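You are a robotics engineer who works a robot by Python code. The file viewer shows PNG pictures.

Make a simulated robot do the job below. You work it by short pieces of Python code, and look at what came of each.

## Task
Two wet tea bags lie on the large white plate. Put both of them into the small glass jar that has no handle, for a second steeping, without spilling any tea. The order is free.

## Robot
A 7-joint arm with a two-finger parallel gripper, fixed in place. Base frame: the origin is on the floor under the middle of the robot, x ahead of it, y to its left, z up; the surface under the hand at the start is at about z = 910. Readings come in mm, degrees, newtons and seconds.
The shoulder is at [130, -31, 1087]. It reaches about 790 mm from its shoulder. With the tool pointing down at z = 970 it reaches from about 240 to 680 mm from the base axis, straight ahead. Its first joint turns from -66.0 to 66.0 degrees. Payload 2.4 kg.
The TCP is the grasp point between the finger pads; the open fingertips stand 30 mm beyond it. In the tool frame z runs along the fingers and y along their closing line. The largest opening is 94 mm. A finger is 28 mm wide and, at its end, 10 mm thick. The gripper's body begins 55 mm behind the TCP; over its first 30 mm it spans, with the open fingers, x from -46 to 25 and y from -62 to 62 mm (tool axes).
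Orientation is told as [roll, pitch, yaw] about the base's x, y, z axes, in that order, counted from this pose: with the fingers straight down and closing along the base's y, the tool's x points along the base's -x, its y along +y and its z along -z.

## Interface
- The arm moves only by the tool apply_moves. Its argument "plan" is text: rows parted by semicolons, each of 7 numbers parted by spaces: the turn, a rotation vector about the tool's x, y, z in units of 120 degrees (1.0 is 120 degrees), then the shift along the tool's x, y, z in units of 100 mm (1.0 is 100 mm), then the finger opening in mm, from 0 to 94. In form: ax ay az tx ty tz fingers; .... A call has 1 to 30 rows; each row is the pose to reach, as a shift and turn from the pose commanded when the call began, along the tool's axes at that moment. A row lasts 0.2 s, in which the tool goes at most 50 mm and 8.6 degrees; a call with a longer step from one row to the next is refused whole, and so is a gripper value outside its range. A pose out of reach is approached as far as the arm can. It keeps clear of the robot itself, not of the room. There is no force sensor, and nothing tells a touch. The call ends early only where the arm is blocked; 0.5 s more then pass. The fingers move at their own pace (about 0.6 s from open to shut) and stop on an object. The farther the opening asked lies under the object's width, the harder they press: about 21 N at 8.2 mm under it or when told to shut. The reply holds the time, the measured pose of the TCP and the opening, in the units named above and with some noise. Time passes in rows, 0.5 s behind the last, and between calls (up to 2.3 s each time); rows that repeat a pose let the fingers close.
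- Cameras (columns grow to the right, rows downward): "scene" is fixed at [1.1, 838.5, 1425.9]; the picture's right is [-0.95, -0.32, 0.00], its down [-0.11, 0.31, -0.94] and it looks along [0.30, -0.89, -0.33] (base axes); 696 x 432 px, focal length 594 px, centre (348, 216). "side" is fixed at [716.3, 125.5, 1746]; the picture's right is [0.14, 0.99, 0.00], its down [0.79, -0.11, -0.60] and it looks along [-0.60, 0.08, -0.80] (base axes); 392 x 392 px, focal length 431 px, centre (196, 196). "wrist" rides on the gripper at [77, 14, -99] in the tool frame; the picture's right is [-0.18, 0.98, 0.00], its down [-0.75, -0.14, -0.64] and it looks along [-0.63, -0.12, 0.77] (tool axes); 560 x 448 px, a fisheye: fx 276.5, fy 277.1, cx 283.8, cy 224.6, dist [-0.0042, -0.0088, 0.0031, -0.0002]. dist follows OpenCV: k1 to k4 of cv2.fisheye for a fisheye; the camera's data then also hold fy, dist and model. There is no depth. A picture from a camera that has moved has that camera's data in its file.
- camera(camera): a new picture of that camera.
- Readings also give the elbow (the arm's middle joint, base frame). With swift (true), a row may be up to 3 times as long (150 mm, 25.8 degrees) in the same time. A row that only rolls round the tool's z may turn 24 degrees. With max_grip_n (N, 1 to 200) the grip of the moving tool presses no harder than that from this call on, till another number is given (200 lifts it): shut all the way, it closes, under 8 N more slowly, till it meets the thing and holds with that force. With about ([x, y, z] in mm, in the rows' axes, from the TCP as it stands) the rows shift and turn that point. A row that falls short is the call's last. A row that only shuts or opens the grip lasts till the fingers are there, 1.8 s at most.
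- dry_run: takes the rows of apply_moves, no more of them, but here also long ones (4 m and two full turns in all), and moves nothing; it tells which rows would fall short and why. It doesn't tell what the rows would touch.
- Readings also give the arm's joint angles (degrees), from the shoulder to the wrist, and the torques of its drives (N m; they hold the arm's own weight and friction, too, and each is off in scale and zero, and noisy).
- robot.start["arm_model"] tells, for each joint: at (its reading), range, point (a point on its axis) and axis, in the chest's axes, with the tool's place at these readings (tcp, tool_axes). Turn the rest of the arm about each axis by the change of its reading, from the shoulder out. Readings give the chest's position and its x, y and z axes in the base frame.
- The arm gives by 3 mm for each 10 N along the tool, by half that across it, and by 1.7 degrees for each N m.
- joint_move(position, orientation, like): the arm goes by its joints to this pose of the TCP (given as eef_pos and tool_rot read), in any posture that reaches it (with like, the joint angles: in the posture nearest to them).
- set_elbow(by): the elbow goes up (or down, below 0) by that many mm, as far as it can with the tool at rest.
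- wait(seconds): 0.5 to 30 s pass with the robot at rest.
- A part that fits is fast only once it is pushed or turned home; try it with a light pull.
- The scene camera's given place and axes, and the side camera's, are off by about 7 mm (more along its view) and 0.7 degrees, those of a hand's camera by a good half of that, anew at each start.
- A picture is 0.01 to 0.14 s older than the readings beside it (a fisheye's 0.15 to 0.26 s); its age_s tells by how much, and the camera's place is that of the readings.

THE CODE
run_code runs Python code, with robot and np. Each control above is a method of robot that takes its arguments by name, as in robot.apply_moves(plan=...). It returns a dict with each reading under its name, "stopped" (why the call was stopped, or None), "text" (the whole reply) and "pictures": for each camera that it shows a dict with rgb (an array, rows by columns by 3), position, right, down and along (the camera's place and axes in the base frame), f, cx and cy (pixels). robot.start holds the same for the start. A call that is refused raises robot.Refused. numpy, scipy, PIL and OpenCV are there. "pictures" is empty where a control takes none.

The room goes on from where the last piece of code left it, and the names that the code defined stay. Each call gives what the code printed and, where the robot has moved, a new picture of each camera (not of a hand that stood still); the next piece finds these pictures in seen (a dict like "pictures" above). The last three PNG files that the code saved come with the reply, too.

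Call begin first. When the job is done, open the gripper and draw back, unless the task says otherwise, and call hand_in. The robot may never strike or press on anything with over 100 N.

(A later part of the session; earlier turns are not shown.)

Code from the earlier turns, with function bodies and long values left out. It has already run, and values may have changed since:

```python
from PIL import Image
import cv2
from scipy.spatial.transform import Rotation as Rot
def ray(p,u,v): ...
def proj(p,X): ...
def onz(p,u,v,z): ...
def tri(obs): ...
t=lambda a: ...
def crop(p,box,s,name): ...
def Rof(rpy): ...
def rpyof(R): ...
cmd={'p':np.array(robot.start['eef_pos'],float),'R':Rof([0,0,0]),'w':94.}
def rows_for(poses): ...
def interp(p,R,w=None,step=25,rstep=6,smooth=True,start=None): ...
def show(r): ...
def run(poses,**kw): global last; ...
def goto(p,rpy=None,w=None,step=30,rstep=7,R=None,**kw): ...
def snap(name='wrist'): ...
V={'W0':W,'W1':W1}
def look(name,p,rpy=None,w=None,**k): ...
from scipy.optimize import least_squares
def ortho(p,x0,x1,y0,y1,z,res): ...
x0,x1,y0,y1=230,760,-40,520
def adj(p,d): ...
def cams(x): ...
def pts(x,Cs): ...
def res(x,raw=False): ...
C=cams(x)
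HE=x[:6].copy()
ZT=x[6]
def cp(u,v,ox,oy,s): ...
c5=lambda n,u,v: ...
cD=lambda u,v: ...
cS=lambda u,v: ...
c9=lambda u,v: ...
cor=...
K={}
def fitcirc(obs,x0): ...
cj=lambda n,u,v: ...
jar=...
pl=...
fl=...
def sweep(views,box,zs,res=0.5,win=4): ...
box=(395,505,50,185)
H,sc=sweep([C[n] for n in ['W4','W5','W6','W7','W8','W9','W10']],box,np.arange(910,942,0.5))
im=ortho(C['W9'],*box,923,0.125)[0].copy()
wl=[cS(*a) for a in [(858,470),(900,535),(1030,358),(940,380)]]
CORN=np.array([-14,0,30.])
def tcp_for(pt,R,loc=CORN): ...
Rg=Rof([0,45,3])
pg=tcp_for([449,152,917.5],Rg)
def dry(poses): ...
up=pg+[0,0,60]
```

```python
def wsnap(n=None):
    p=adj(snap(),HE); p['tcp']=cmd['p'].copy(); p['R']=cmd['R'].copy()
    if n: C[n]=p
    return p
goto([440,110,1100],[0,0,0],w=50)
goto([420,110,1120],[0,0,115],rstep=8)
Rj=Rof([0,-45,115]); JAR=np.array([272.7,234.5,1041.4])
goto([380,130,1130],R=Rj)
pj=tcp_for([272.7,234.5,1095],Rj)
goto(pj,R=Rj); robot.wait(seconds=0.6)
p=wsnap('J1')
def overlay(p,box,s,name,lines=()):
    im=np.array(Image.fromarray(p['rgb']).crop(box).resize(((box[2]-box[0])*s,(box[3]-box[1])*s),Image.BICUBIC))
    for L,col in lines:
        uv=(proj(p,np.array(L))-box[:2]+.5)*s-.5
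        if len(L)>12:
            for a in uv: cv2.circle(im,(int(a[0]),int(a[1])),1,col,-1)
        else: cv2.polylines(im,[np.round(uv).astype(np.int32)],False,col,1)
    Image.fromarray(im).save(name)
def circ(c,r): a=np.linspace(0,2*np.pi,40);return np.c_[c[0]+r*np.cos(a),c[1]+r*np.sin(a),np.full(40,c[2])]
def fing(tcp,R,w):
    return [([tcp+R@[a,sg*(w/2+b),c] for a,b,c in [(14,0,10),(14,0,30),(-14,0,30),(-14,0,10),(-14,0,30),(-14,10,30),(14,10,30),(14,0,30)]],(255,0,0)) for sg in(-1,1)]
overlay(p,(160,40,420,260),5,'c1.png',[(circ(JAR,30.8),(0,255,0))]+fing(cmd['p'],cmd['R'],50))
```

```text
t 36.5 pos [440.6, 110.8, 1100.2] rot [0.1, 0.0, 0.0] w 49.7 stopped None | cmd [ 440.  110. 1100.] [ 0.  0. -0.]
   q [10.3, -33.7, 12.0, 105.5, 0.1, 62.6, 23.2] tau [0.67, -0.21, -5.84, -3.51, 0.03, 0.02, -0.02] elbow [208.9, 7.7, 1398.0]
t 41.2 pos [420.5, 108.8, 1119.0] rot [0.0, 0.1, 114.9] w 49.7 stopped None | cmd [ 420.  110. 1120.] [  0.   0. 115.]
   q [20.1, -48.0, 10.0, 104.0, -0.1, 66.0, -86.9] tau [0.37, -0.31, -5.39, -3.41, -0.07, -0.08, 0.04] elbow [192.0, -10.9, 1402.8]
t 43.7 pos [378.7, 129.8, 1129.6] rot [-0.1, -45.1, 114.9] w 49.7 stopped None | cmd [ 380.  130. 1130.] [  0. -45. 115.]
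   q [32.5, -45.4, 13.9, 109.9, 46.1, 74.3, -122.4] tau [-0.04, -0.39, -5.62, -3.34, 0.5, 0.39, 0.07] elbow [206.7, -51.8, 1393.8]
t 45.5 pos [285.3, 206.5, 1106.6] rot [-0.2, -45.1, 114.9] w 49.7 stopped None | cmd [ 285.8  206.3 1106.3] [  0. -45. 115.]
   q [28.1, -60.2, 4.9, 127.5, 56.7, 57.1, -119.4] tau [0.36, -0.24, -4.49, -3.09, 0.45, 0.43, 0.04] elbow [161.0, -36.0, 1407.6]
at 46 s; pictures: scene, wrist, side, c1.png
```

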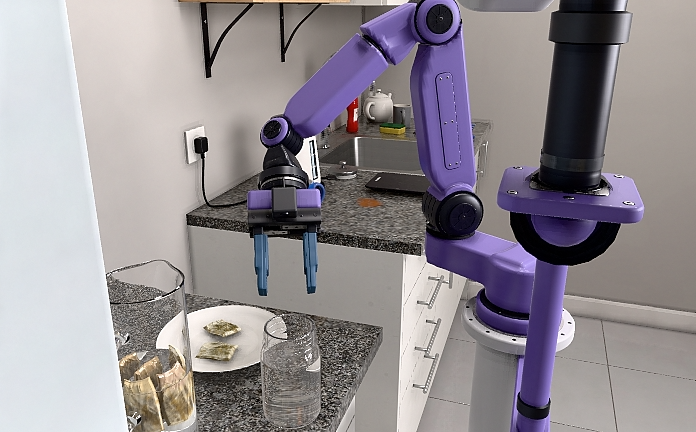

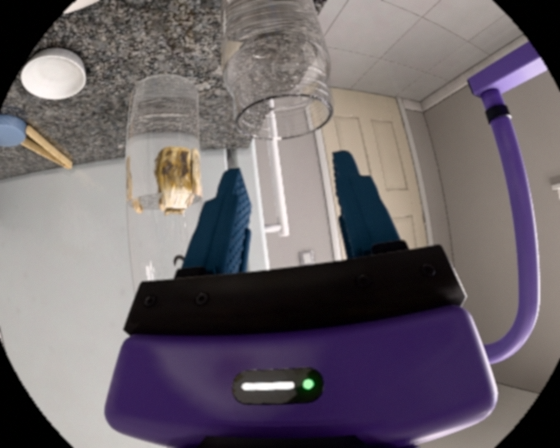

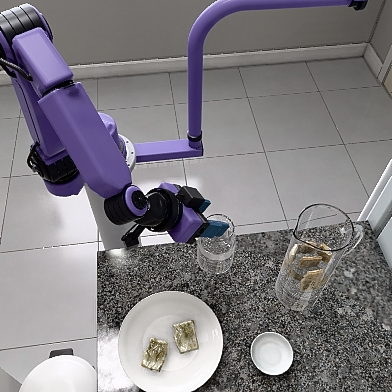

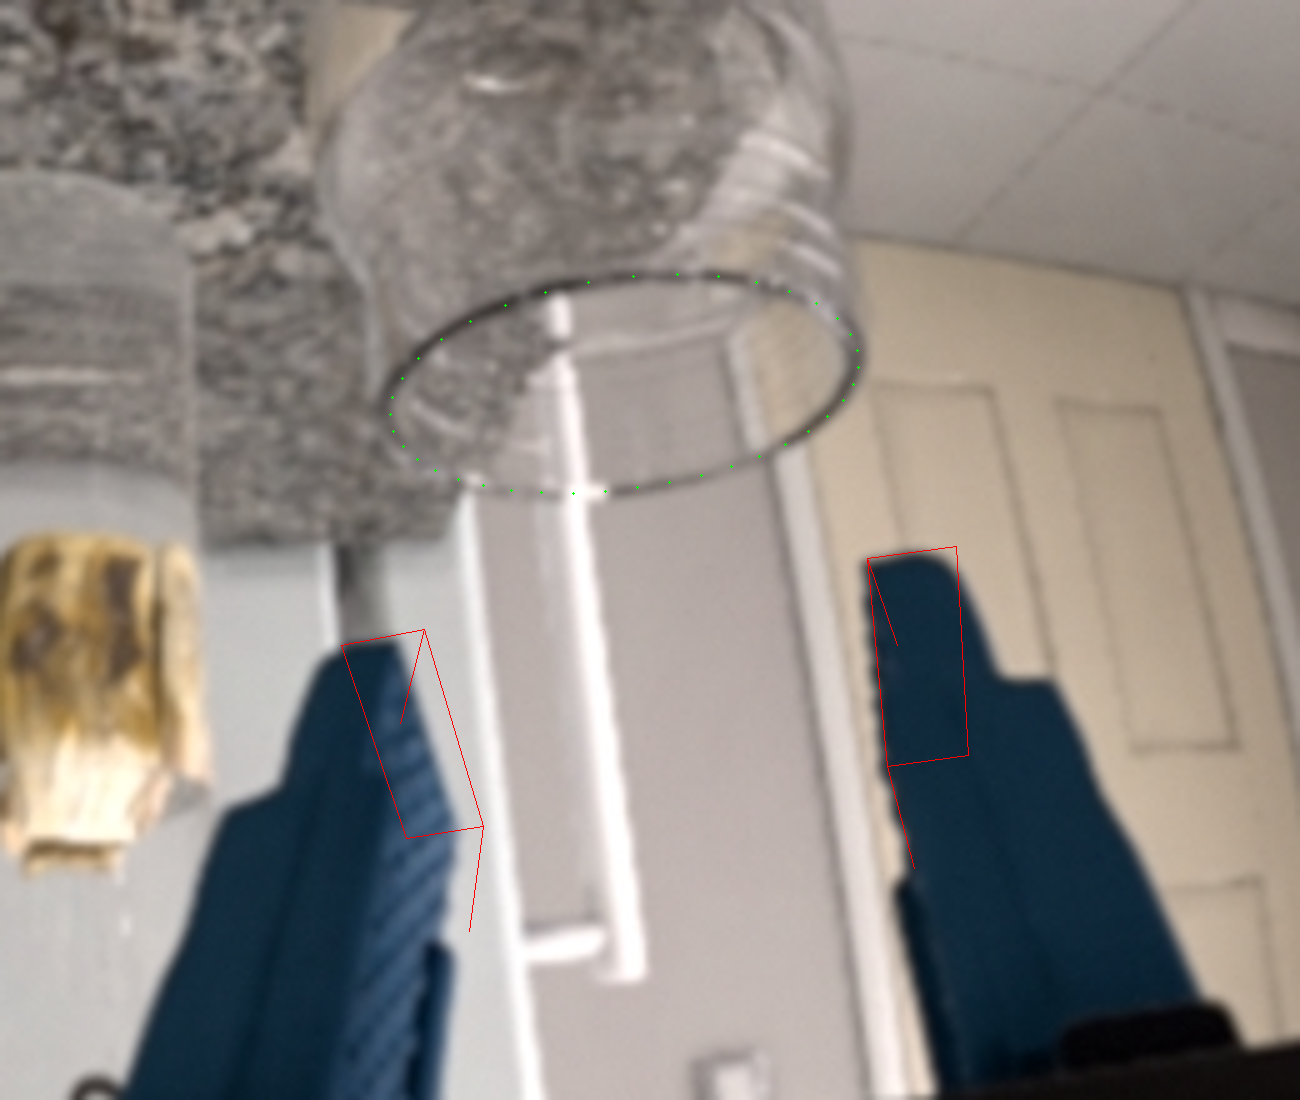

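```python
# mean camera pose in tool frame
Ts=[];Rs=[]
for n in ['W2','W3','W4','W5','W6','W7','W8','W9','W10']:
    p=adj(V[n],HE);Rt=V[n]['R'];Ts.append(Rt.T@(p['position']-V[n]['tcp']));Rs.append(Rt.T@np.c_[p['right'],p['down'],p['along']])
Tc=np.mean(Ts,0);Rc=Rot.from_matrix(np.array(Rs)).mean().as_matrix();print(Tc,np.std(Ts,0))
ct=dict(V['W2']);ct.update(position=Tc,right=Rc[:,0],down=Rc[:,1],along=Rc[:,2])
for a,b,sg in [((218,778),(400,645),-1),((288,960),(455,835),-1),((1060,637),(868,556),1),((1063,845),(888,768),1)]:
    c2=dict(ct);c2['position']=Tc-np.array([0,sg*22.15,0])
    print(tri([(c2,*cp(*a,160,20,5)),(ct,*cp(*b,160,40,5))]), onz(ct,*cp(*b,160,40,5),30))
goto([380,130,1130],R=Rj)
goto([420,110,1120],[0,0,115])
goto([450,130,1090],[0,0,3],rstep=8)
goto(tcp_for([449,152,962],Rg),R=Rg); robot.wait(seconds=0.6)
p=wsnap('G1')
overlay(p,(160,40,420,260),5,'c1.png',[([K[b+i] for i in '12341'],(0,255,0)) for b in 'AB']+fing(tcp_for([449,152,917.5],Rg),Rg,53.5))
```

```text
[  80.34   12.77 -106.87] [0.83 0.65 0.41]
(array([ 12.5, -24.9,  27.9]), [0.2, 0.2]) [ 11.19 -25.52  30.  ]
(array([-15.4, -25.8,  29.3]), [0.1, 0.1]) [-16.04 -26.06  30.  ]
(array([11.4, 27.9, 32.4]), [0.3, 0.3]) [12.83 27.6  30.  ]
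(array([-16.8,  27.8,  31.7]), [0.0, 0.0]) [-15.61  27.64  30.  ]
t 48.0 pos [380.1, 130.4, 1129.9] rot [-0.1, -45.1, 114.9] w 49.7 stopped None | cmd [ 380.  130. 1130.] [  0. -45. 115.]
   q [34.2, -47.6, 14.5, 109.0, 46.1, 74.2, -121.9] tau [0.1, 0.3, -5.58, -3.29, 0.51, 0.33, 0.0] elbow [205.9, -52.7, 1394.3]
t 50.2 pos [420.5, 110.1, 1120.6] rot [-0.1, 0.2, 114.9] w 49.7 stopped None | cmd [ 420.  110. 1120.] [ -0.   0. 115.]
   q [20.8, -49.0, 10.3, 103.3, -0.1, 66.4, -86.7] tau [0.05, -0.53, -5.85, -3.14, -0.07, -0.03, 0.07] elbow [194.7, -10.5, 1401.2]
t 54.7 pos [449.2, 129.4, 1090.5] rot [0.2, 0.0, 3.1] w 49.7 stopped None | cmd [ 450.  130. 1090.] [0. 0. 3.]
   q [9.8, -35.4, 15.6, 103.1, 0.2, 61.2, 22.4] tau [0.48, -0.34, -6.53, -3.02, -0.05, -0.12, -0.03] elbow [223.4, 24.3, 1394.8]
t 57.0 pos [458.5, 151.2, 992.3] rot [0.1, 45.0, 3.1] w 49.7 stopped None | cmd [460.3 152.6 993.1] [ 0. 45.  3.]
   q [1.9, -21.2, 55.9, 68.0, 11.6, 99.7, 13.5] tau [0.02, -0.04, -9.97, -2.38, 0.16, 0.73, -0.02] elbow [375.1, 79.9, 1262.1]
at 58 s; pictures: scene, wrist, side, c1.png
```

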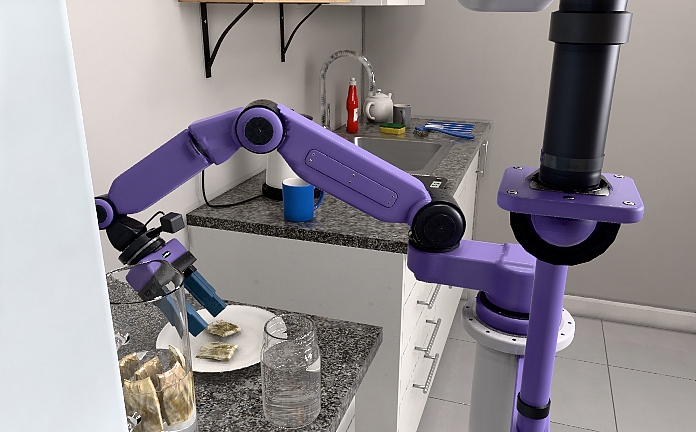

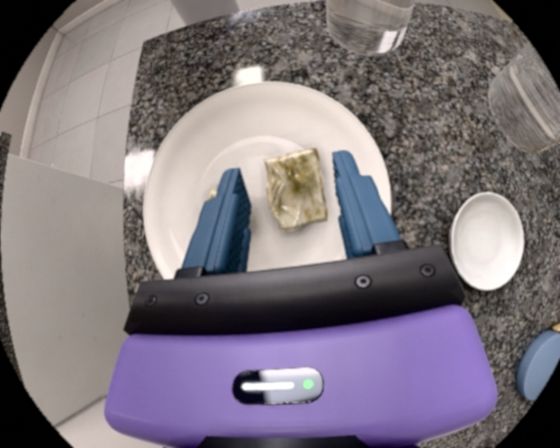

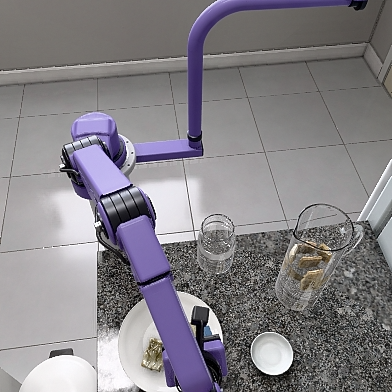

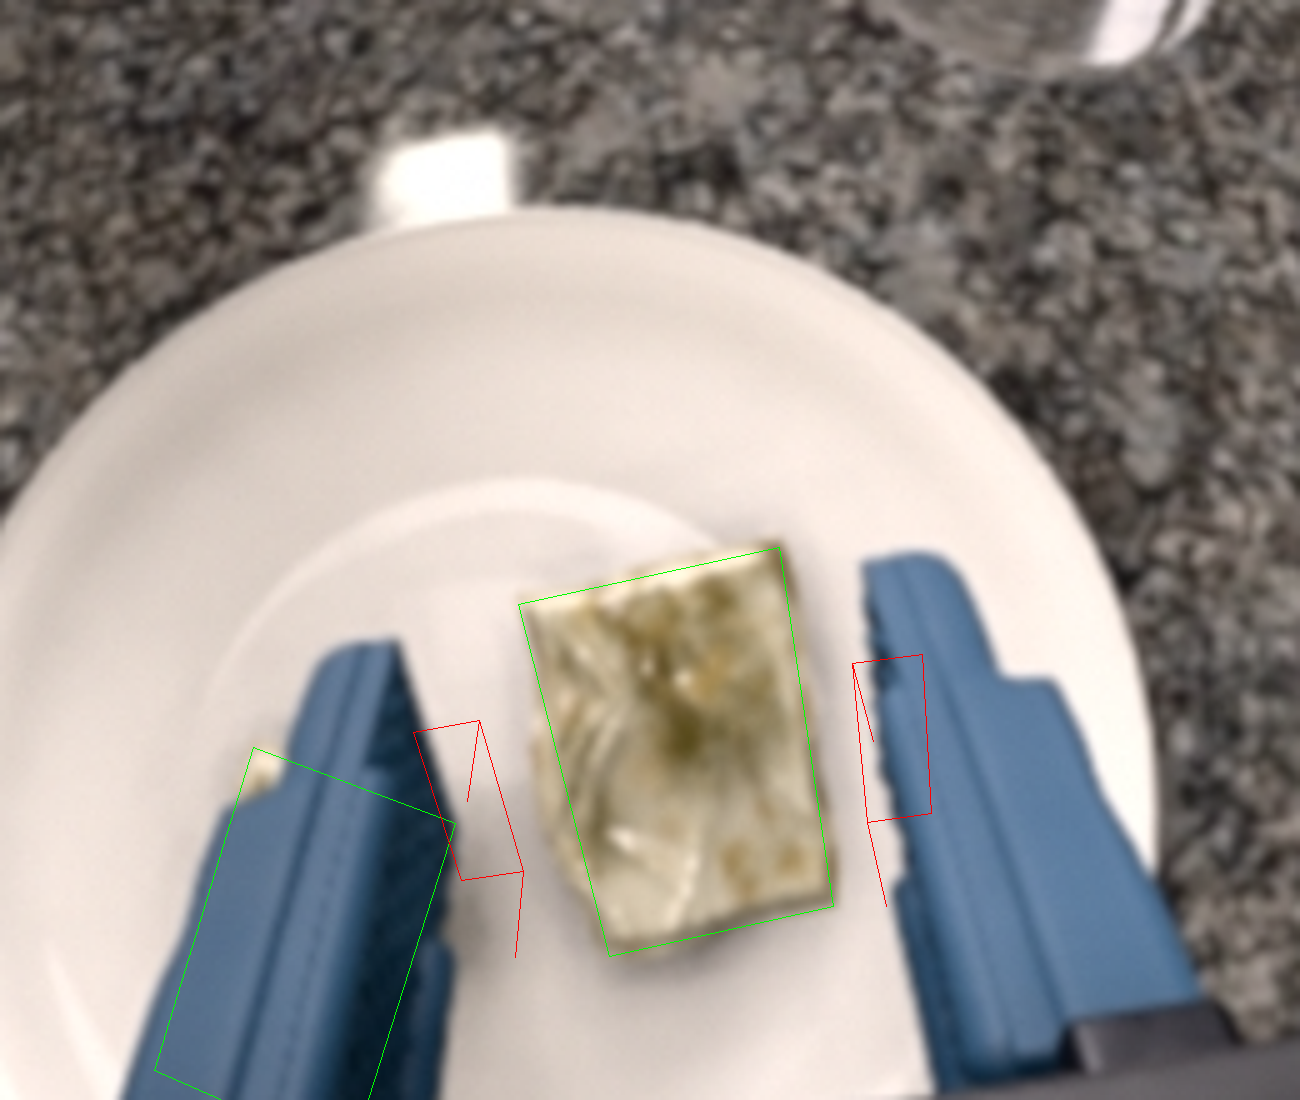

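```python
def prep(p):
    im,mx,my=ortho(p,x0,x1,y0,y1,ZT,1.0)
    g=cv2.cvtColor(im,cv2.COLOR_RGB2GRAY).astype(np.float32)
    g=cv2.GaussianBlur(g,(0,0),1.2)-cv2.GaussianBlur(g,(0,0),6)
    ok=(mx>3)&(mx<557)&(my>3)&(my<445)
    hsv=cv2.cvtColor(cv2.GaussianBlur(im,(0,0),2),cv2.COLOR_RGB2HSV)
    ok&=(hsv[...,2]<175)&(hsv[...,1]<70)&(hsv[...,2]>25)&(my<(280-(mx-150)*0.1))
    return g,ok
REF={n:prep(C[n]) for n in ['W9','W4','W3','W10','W2','W1']}
def refine(p):
    g,ok=prep(p);P3=[];UV=[];hw=12;sr=7
    for i in range(hw+sr,x1-x0-hw-sr,14):
      for j in range(hw+sr,y1-y0-hw-sr,14):
        if not ok[i-hw:i+hw+1,j-hw:j+hw+1].all(): continue
        for n,(gr,okr) in REF.items():
            if not okr[i-hw:i+hw+1,j-hw:j+hw+1].all(): continue
            m=cv2.matchTemplate(g[i-hw-sr:i+hw+sr+1,j-hw-sr:j+hw+sr+1],gr[i-hw:i+hw+1,j-hw:j+hw+1],cv2.TM_CCOEFF_NORMED)
            a,b=np.unravel_index(m.argmax(),m.shape)
            if m[a,b]<0.75 or a in(0,2*sr) or b in (0,2*sr): continue
            da=0.5*(m[a-1,b]-m[a+1,b])/(m[a-1,b]-2*m[a,b]+m[a+1,b]);db=0.5*(m[a,b-1]-m[a,b+1])/(m[a,b-1]-2*m[a,b]+m[a,b+1])
            X=np.array([x0+i,y0+j,ZT]);P3.append(X);UV.append(proj(p,X+[a+da-sr,b+db-sr,0])[0]);break
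    P3=np.array(P3);UV=np.array(UV)
    s=least_squares(lambda d:np.r_[(proj(adj(p,d),P3)-UV).ravel()/0.3,d/np.array([1,1,1,.2,.2,.2])],np.zeros(6),loss='soft_l1')
    q=adj(p,s.x);Rt=np.c_[q['right'],q['down'],q['along']]@Rc.T
    q['Rt']=Rt;q['pt']=q['position']-Rt@Tc
    print('refine n',len(P3),'d',s.x,'rms',np.sqrt(np.mean((proj(q,P3)-UV)**2)).round(2),'tcp',q['pt'],rpyof(Rt),'corner',q['pt']+Rt@CORN)
    return q
CORN=np.array([-15.7,1,30.])
def fing(tcp,R,w):
    return [([tcp+R@[a-1.7,1+sg*(w/2+1.85+b),c] for a,b,c in [(14,0,10),(14,0,30),(-14,0,30),(-14,0,10),(-14,0,30),(-14,10,30),(14,10,30),(14,0,30)]],(255,0,0)) for sg in(-1,1)]
refine(C['G1'])
goto(tcp_for([449,152.2,933],Rg),R=Rg,w=45,step=15); robot.wait(seconds=0.6)
p=refine(wsnap('G2'))
overlay(p,(160,60,420,280),5,'c1.png',[([K[b+i] for i in '12341'],(0,255,0)) for b in 'AB']+fing(p['pt'],p['Rt'],45))
```

```text
refine n 266 d [-0.19  0.76  0.09 -0.02 -0.1  -0.05] rms 0.14 tcp [459.85 151.55 993.94] [-0.05 44.91  3.1 ] corner [449.75 151.98 961.61]
t 58.7 pos [458.9, 151.3, 964.2] rot [0.1, 45.0, 3.2] w 45.2 stopped None | cmd [460.3 152.8 964.1] [ 0. 45.  3.]
   q [1.8, -21.1, 59.1, 68.3, 11.5, 96.2, 12.8] tau [0.21, -0.26, -9.95, -2.18, 0.13, 0.65, 0.02] elbow [384.5, 83.1, 1247.2]
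refine n 230 d [ 1.72 -0.    0.51 -0.02 -0.13  0.01] rms 0.14 tcp [459.35 151.37 965.22] [-0.04 44.85  3.07] corner [449.28 151.81 932.87]
at 59 s; pictures: scene, wrist, side, c1.png
```

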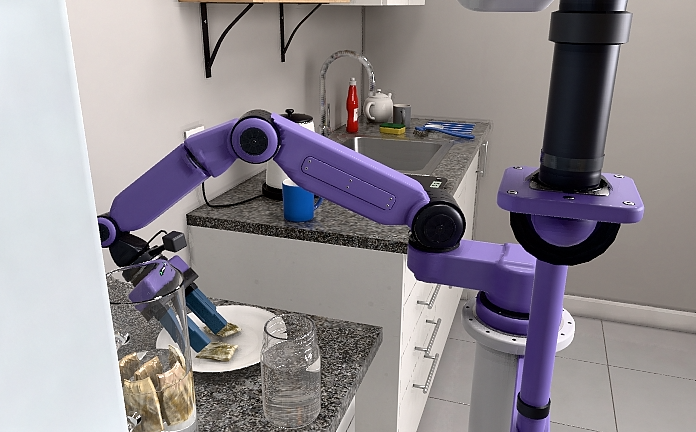

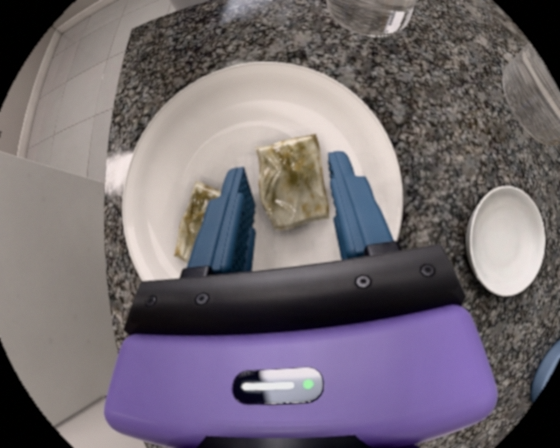

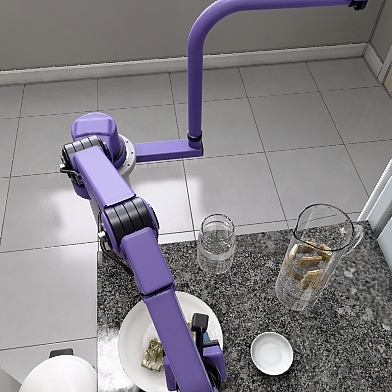

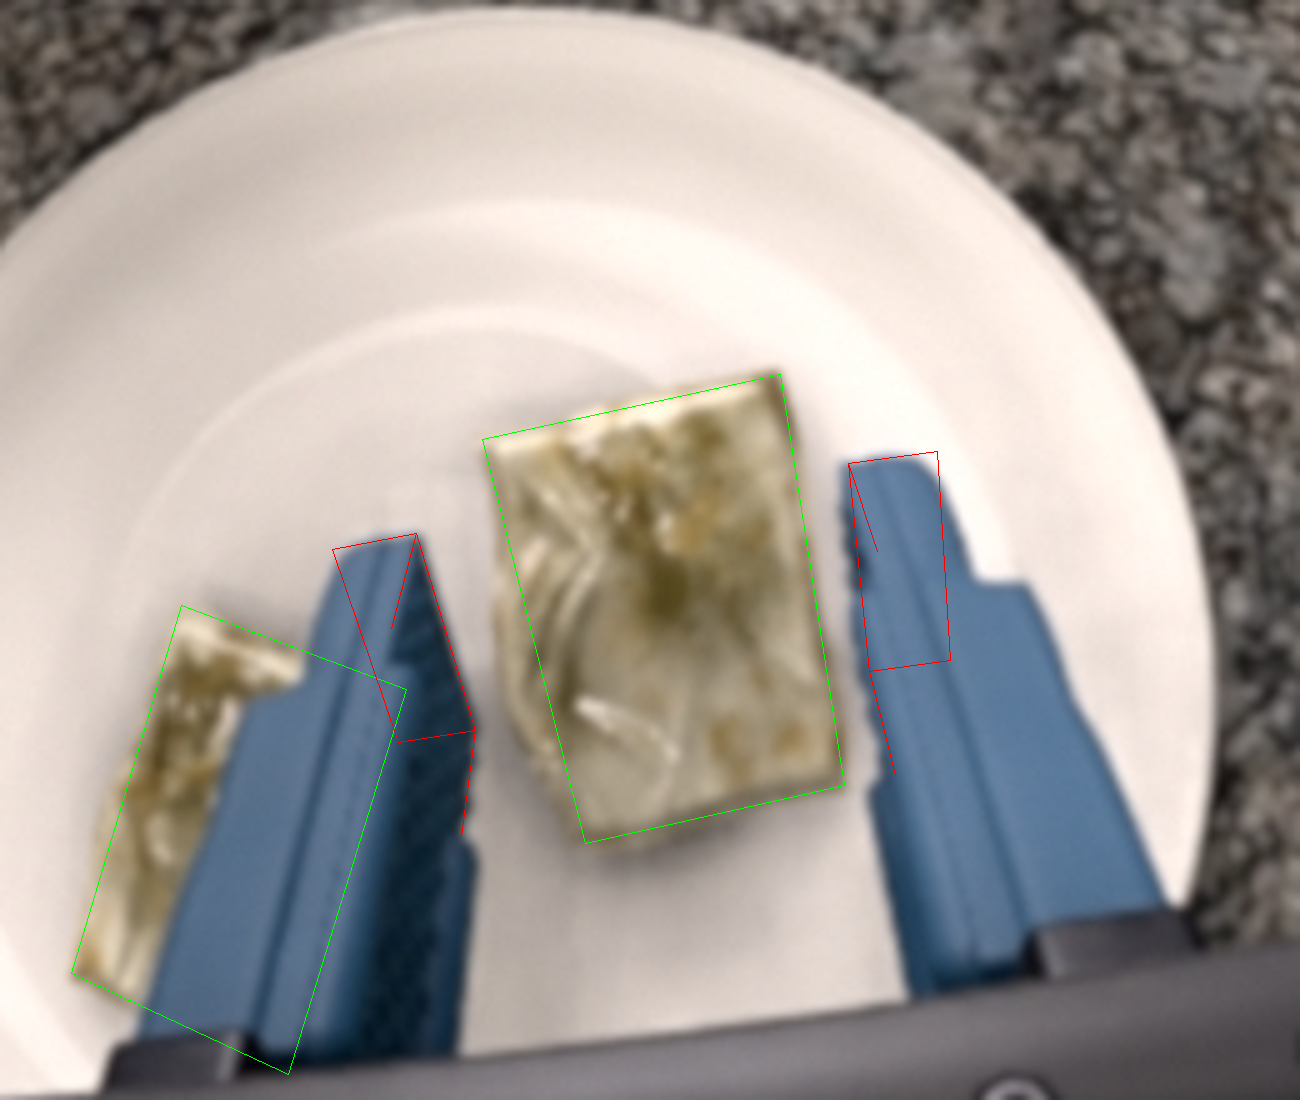

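```python
for z in (924,920,918):
    goto(tcp_for([448,152.4,z],Rg),R=Rg,step=5); robot.wait(seconds=0.5)
    p=refine(wsnap('G3'))
overlay(p,(160,60,420,280),5,'c1.png',[([K[b+i] for i in '12341'],(0,255,0)) for b in 'AB']+fing(p['pt'],p['Rt'],45))
crop(snap('scene'),(150,290,290,390),8,'c2.png')
```

```text
t 60.2 pos [458.7, 152.9, 954.6] rot [0.1, 44.8, 3.2] w 45.2 stopped None | cmd [459.3 153.  955.1] [ 0. 45.  3.]
   q [1.7, -21.2, 60.0, 68.6, 11.5, 94.9, 12.6] tau [0.62, -0.47, -9.9, -1.95, 0.1, 0.68, -0.01] elbow [385.1, 85.6, 1243.9]
refine n 201 d [-0.23  0.03  0.22  0.06 -0.13  0.03] rms 0.15 tcp [458.1  152.07 956.16] [-0.04 44.87  3.08] corner [448.02 152.5  923.83]
t 61.4 pos [459.2, 153.0, 950.9] rot [0.1, 44.9, 3.2] w 45.2 stopped None | cmd [459.3 153.  951.1] [ 0. 45.  3.]
   q [1.6, -21.0, 60.8, 68.2, 11.5, 94.7, 12.6] tau [0.06, 0.03, -9.96, -2.5, 0.1, 0.79, 0.03] elbow [384.0, 84.4, 1240.0]
refine n 202 d [ 0.05  0.38  0.84  0.09 -0.04 -0.08] rms 0.16 tcp [458.86 152.33 951.58] [-0.06 44.85  3.07] corner [448.8  152.76 919.24]
t 62.5 pos [459.3, 151.1, 949.0] rot [0.1, 44.9, 3.2] w 45.2 stopped None | cmd [459.3 153.  949.1] [ 0. 45.  3.]
   q [1.7, -21.1, 60.7, 68.6, 11.5, 94.3, 12.5] tau [0.46, -0.67, -10.05, -2.12, 0.15, 0.67, -0.02] elbow [384.0, 84.4, 1240.0]
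refine n 204 d [ 0.3   1.18 -0.67 -0.02 -0.16  0.01] rms 0.15 tcp [457.93 151.98 949.98] [-0.05 44.88  3.08] corner [447.85 152.41 917.65]
at 63 s; pictures: scene, wrist, side, c1.png, c2.png
```

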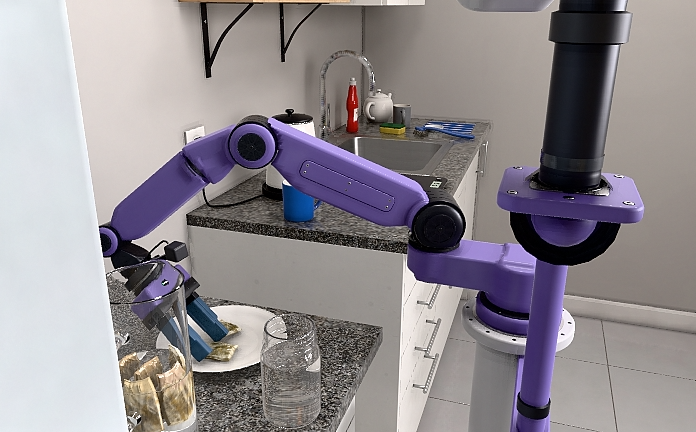

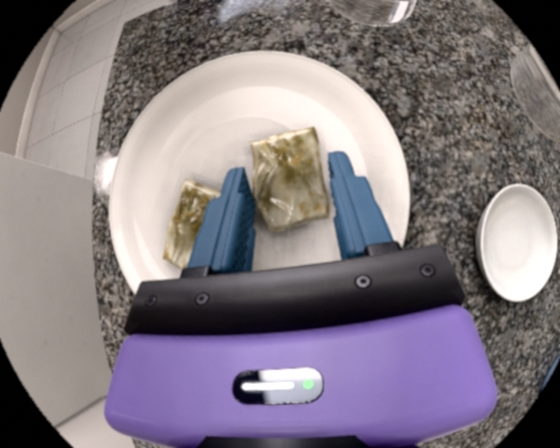

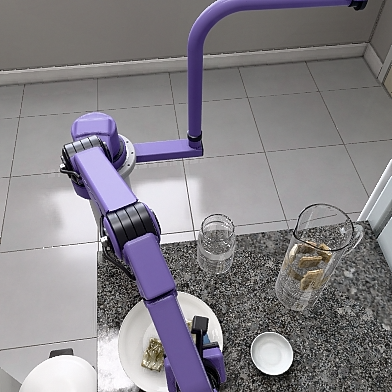

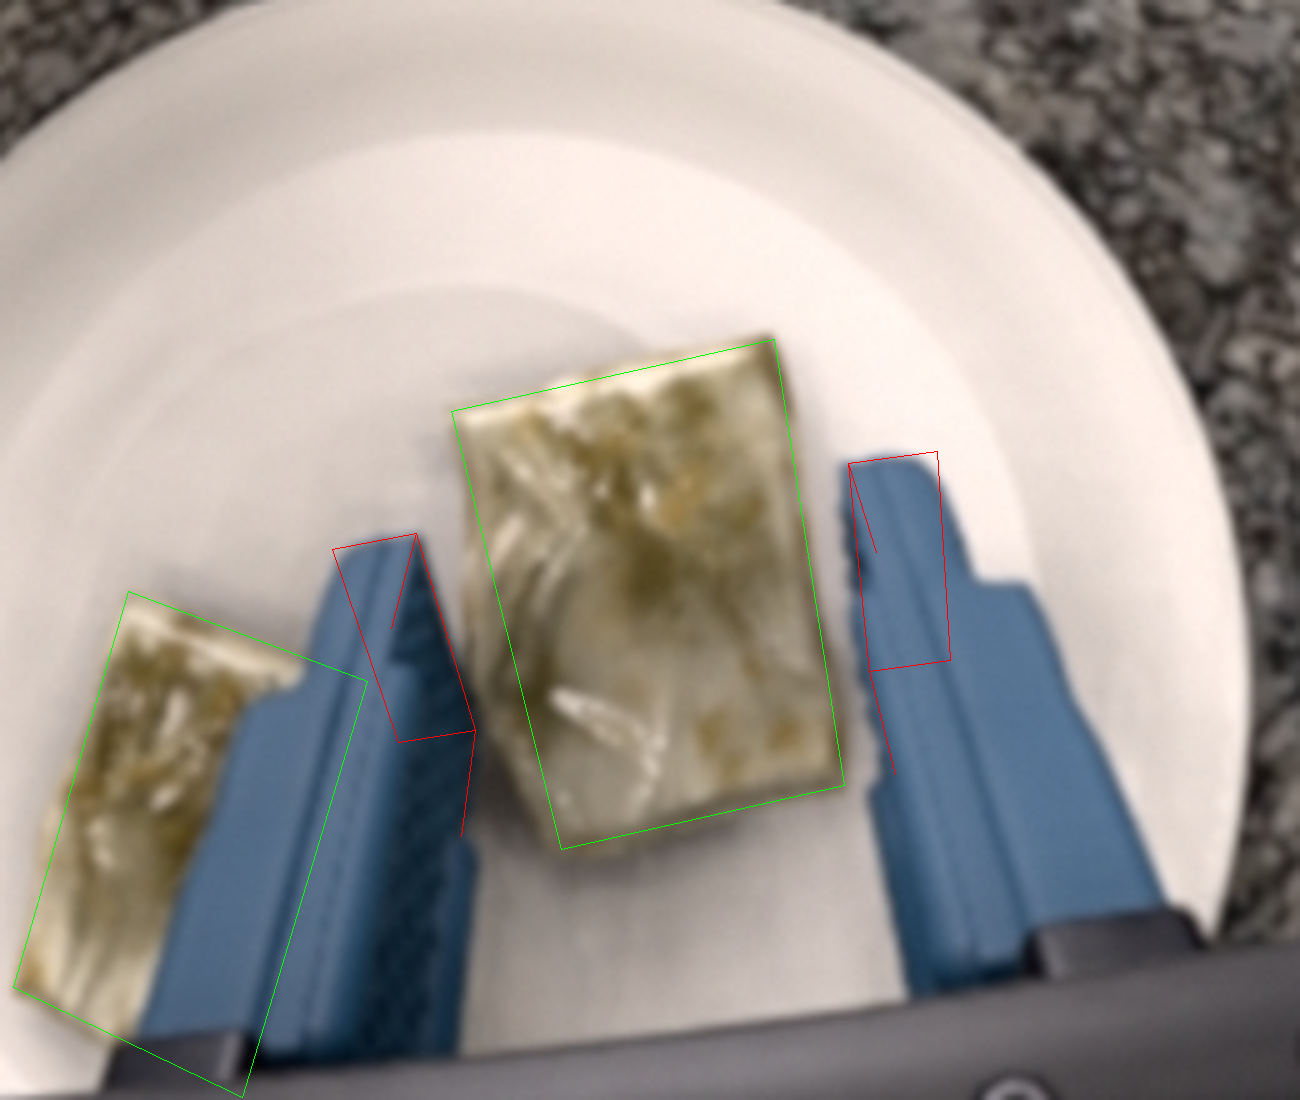

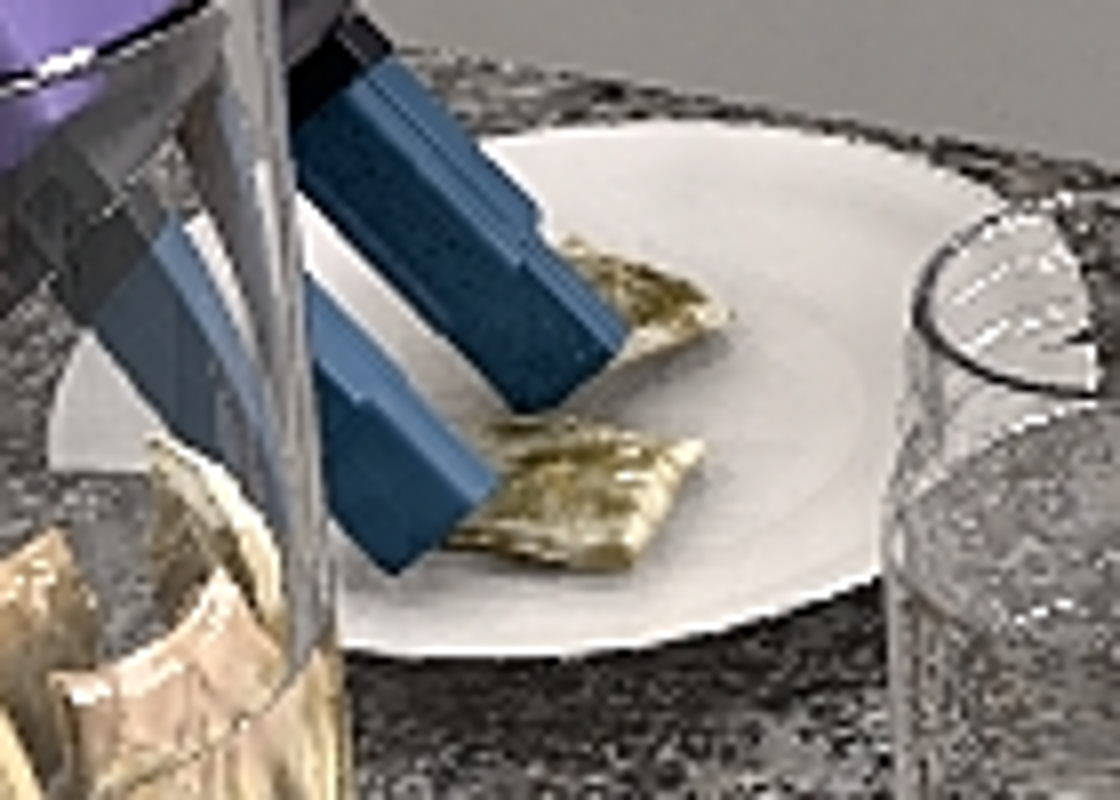

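```python
def taus(n=3):
    return np.mean([robot.wait(seconds=0.5)['joint torques'] for _ in range(n)],0)
t0=taus();print(t0)
for z in (917,916,915):
    goto(tcp_for([447.5,152,z],Rg),R=Rg,step=5); t1=taus(); print(t1-t0)
    p=refine(wsnap('G3'))
    if abs(t1[5]-t0[5])>0.12 or abs(t1[2]-t0[2])>0.6: print('touch?');break
```

```text
[ 0.19 -0.25 -9.72 -2.27  0.12  0.74  0.03]
t 64.9 pos [457.7, 152.5, 947.9] rot [0.1, 44.9, 3.3] w 45.2 stopped None | cmd [458.8 152.6 948.1] [ 0. 45.  3.]
   q [1.7, -21.1, 60.8, 68.6, 11.5, 94.2, 12.5] tau [0.17, -0.04, -9.58, -2.34, 0.11, 0.69, -0.01] elbow [384.0, 84.4, 1240.0]
[ 0.06 -0.03 -0.   -0.01 -0.    0.01 -0.  ]
refine n 200 d [ 0.36  1.02  0.97  0.08 -0.08 -0.1 ] rms 0.16 tcp [457.85 151.97 948.97] [-0.04 44.87  3.07] corner [447.77 152.41 916.63]
t 66.8 pos [458.4, 151.6, 947.6] rot [0.2, 44.9, 3.3] w 45.2 stopped None | cmd [458.8 152.6 947.1] [ 0. 45.  3.]
   q [1.7, -21.1, 61.0, 68.5, 11.5, 94.1, 12.5] tau [0.13, -0.08, -9.49, -2.44, 0.1, 0.65, 0.0] elbow [387.7, 84.8, 1237.1]
[ 0.01 -0.03  0.14 -0.02 -0.01 -0.11 -0.02]
refine n 200 d [ 0.68 -0.16  0.4   0.03 -0.13  0.08] rms 0.16 tcp [457.85 152.06 948.08] [-0.11 44.88  3.04] corner [447.77 152.47 915.75]
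t 68.7 pos [458.4, 151.5, 947.5] rot [0.2, 44.9, 3.3] w 44.9 stopped None | cmd [458.8 152.6 946.1] [ 0. 45.  3.]
   q [1.7, -21.1, 61.0, 68.5, 11.5, 94.2, 12.5] tau [1.12, 0.65, -8.42, -2.29, -0.28, 0.24, -0.09] elbow [387.7, 84.8, 1237.1]
[ 0.67  0.55  1.02  0.14 -0.4  -0.48 -0.04]
refine n 196 d [ 0.47 -0.15 -0.08  0.04 -0.15  0.03] rms 0.16 tcp [457.92 151.79 948.01] [-0.06 44.99  3.04] corner [447.78 152.22 915.69]
touch?
at 70 s; pictures: scene, wrist, side
```

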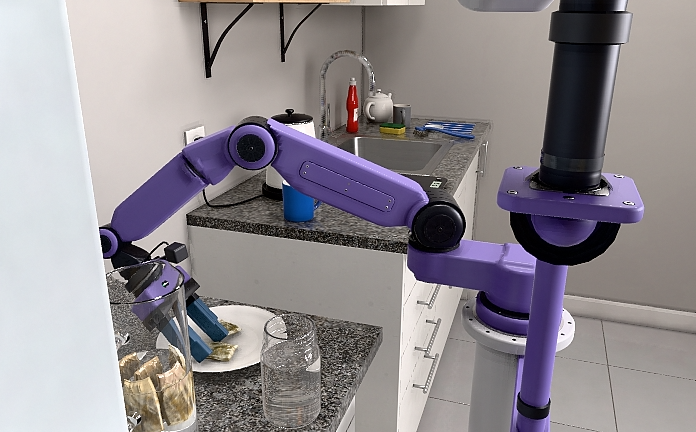

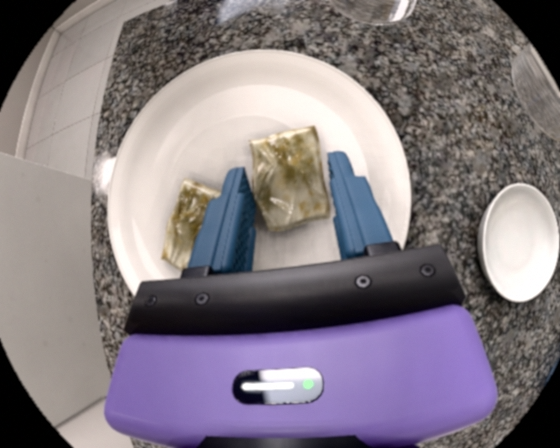

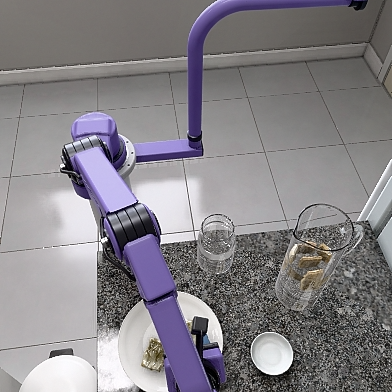

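```python
goto(tcp_for([447.5,151.5,917],Rg),R=Rg,step=5); print(taus(2)-t0)
r=run([(cmd['p'],cmd['R'],0)]*8,max_grip_n=2.5)
print(robot.wait(seconds=0.6)['width'])
p=refine(wsnap('G4'))
overlay(p,(160,60,420,280),5,'c1.png',[([K[b+i] for i in '12341'],(0,255,0)) for b in 'AB'])
```

```text
t 70.7 pos [459.0, 152.1, 948.5] rot [0.1, 44.9, 3.2] w 45.2 stopped None | cmd [458.8 152.1 948.1] [ 0. 45.  3.]
   q [1.7, -21.1, 60.8, 68.6, 11.5, 94.2, 12.5] tau [0.42, -0.35, -10.06, -2.03, 0.08, 0.73, 0.0] elbow [386.2, 84.5, 1239.6]
[ 0.03  0.04 -0.03  0.03  0.02 -0.01 -0.  ]
t 77.7 pos [459.1, 151.6, 948.7] rot [0.1, 44.9, 3.2] w 2.5 stopped None | cmd [458.8 152.1 948.1] [ 0. 45.  3.]
   q [1.7, -21.0, 60.8, 68.6, 11.5, 94.2, 12.4] tau [0.22, -0.27, -9.77, -2.27, 0.11, 0.71, 0.05] elbow [385.0, 85.2, 1241.3]
2.5
refine n 200 d [ 0.46  0.18  0.87  0.06 -0.23 -0.04] rms 0.17 tcp [458.09 151.26 949.23] [-0.04 44.89  3.06] corner [448.   151.7  916.89]
at 78 s; pictures: scene, wrist, side, c1.png
```

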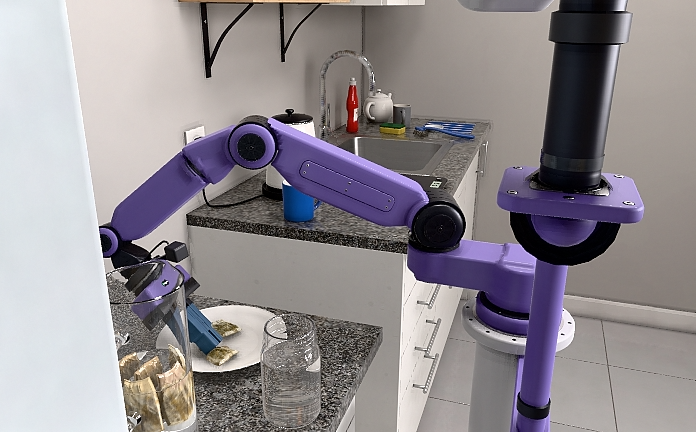

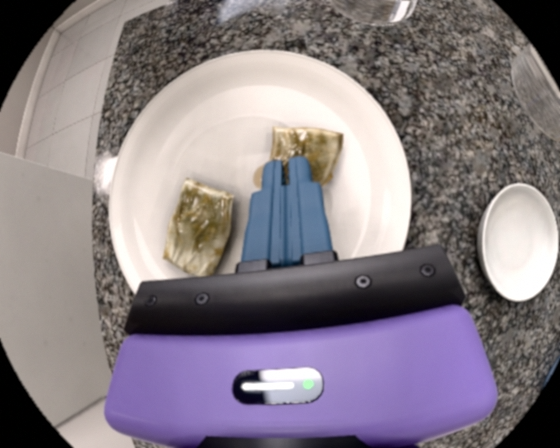

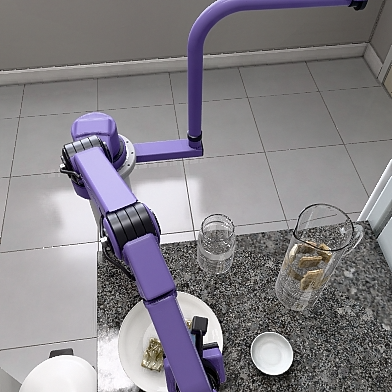

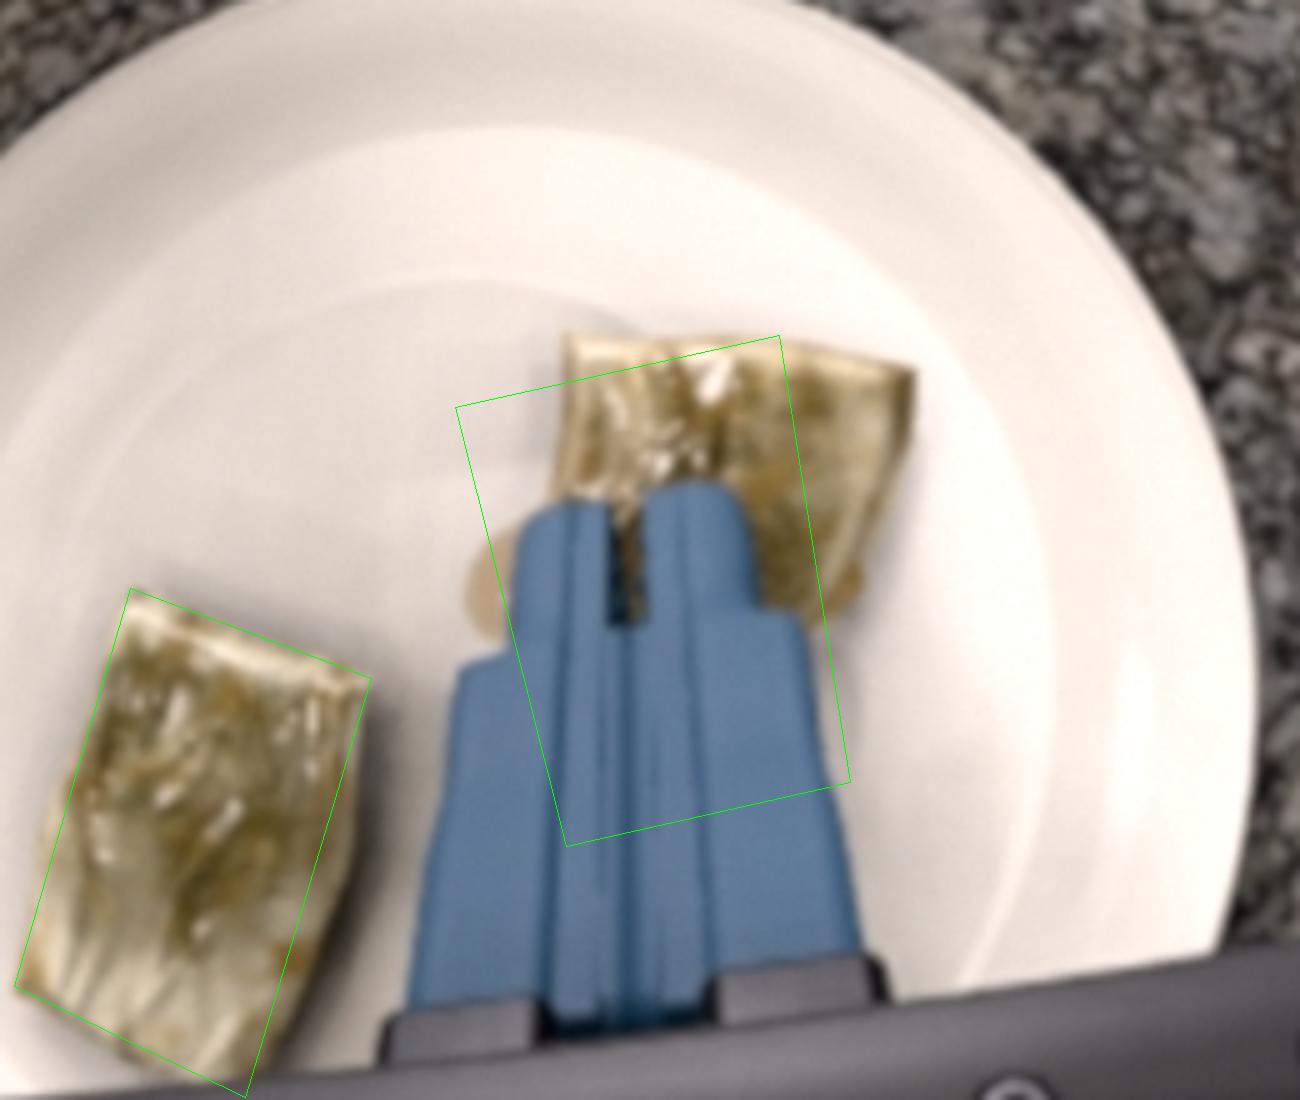

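```python
r=robot.wait(seconds=2);print(r['width'])
p=wsnap('G5')
def zoom(p,box,s): return np.array(Image.fromarray(p['rgb']).crop(box).resize(((box[2]-box[0])*s,(box[3]-box[1])*s),Image.BICUBIC))
Image.fromarray(np.hstack([zoom(C['G4'],(230,110,360,220),6),zoom(p,(230,110,360,220),6)])).save('c1.png')
crop(snap('scene'),(170,300,270,380),10,'c2.png')
```

```text
2.5
at 80 s; pictures: scene, wrist, side, c1.png, c2.png
```

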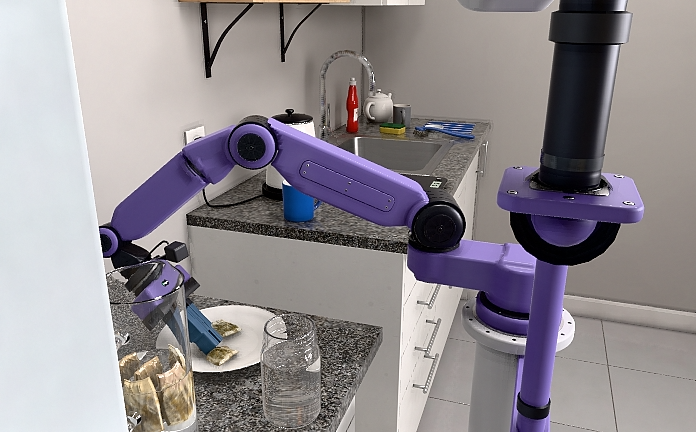

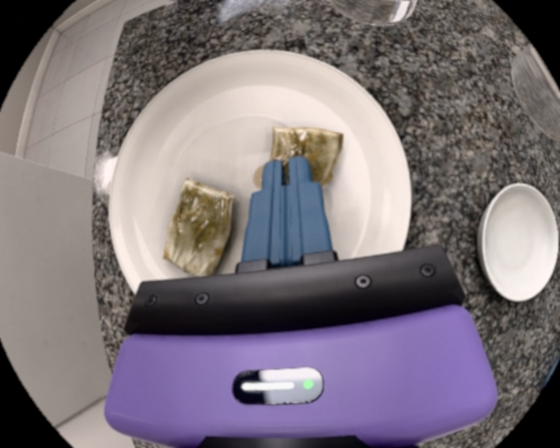

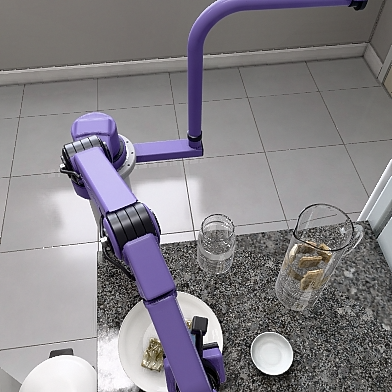

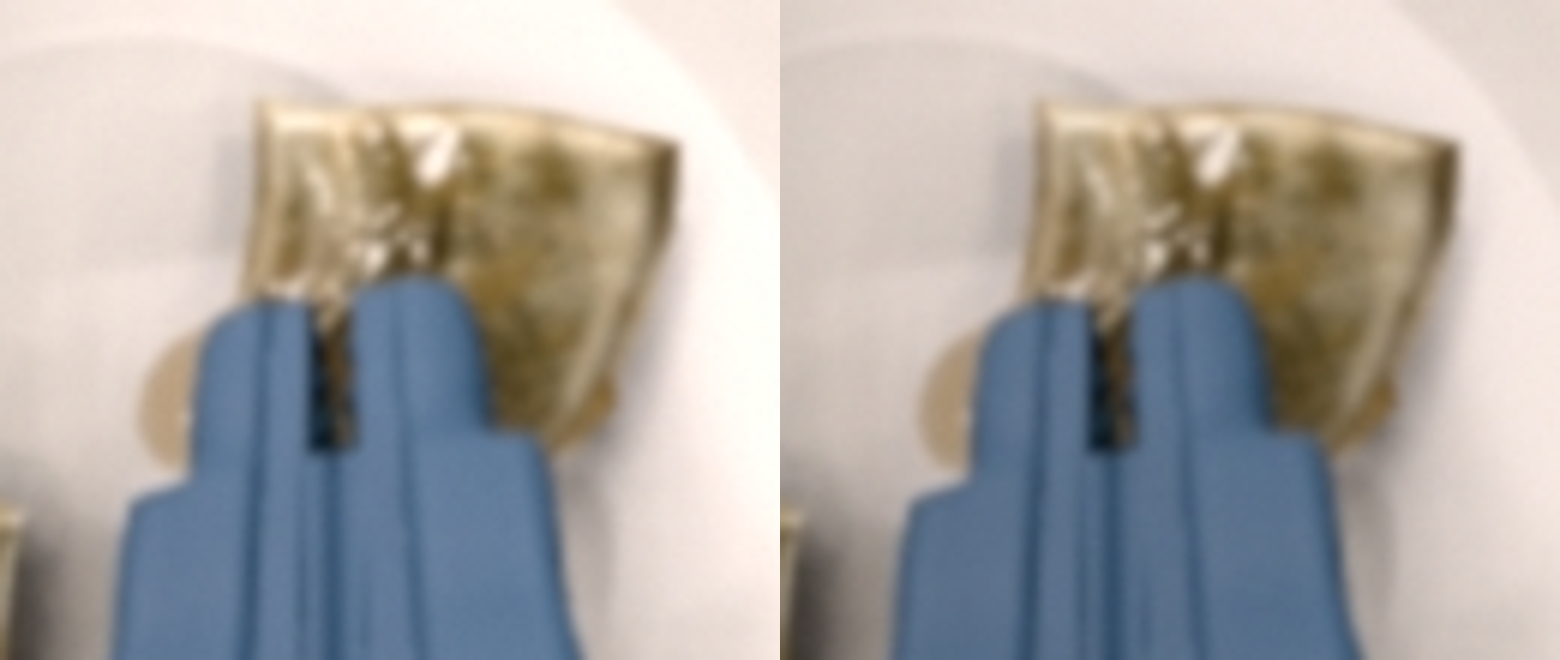

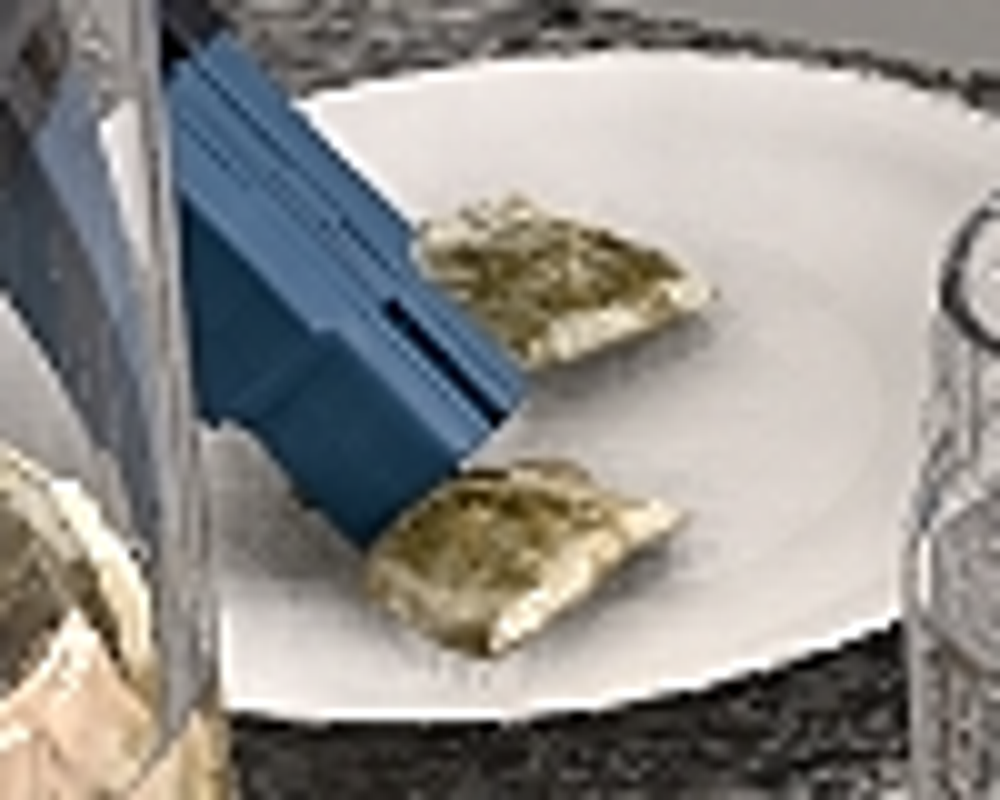

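```python
goto(cmd['p']+[0,0,25],step=6); print(robot.wait(seconds=0.8)['width'])
p=wsnap('L1'); s1=snap('scene')
goto(cmd['p']+[0,0,30],step=8); print(robot.wait(seconds=1.5)['width'])
p=wsnap('L2'); s2=snap('scene')
Image.fromarray(np.hstack([zoom(C['L1'],(220,100,360,230),6),zoom(p,(220,100,360,230),6)])).save('c1.png')
Image.fromarray(np.hstack([zoom(s1,(170,280,270,380),8),zoom(s2,(170,280,270,380),8)])).save('c2.png')
```

```text
t 82.1 pos [458.4, 150.4, 972.9] rot [0.1, 44.9, 3.2] w 2.5 stopped None | cmd [458.8 152.1 973.1] [ 0. 45.  3.]
   q [1.6, -20.9, 57.7, 69.1, 11.5, 96.8, 12.9] tau [0.52, -0.4, -9.73, -2.34, 0.15, 0.69, 0.02] elbow [377.7, 83.0, 1253.7]
2.5
t 86.1 pos [459.8, 151.8, 1003.9] rot [0.3, 44.8, 3.2] w 2.5 stopped None | cmd [ 458.8  152.1 1003.1] [ 0. 45.  3.]
   q [1.3, -20.6, 54.3, 68.8, 11.6, 100.4, 13.6] tau [-0.06, -0.09, -9.51, -2.58, 0.12, 0.83, 0.04] elbow [370.9, 81.2, 1267.2]
2.5
at 89 s; pictures: scene, wrist, side, c1.png, c2.png
```

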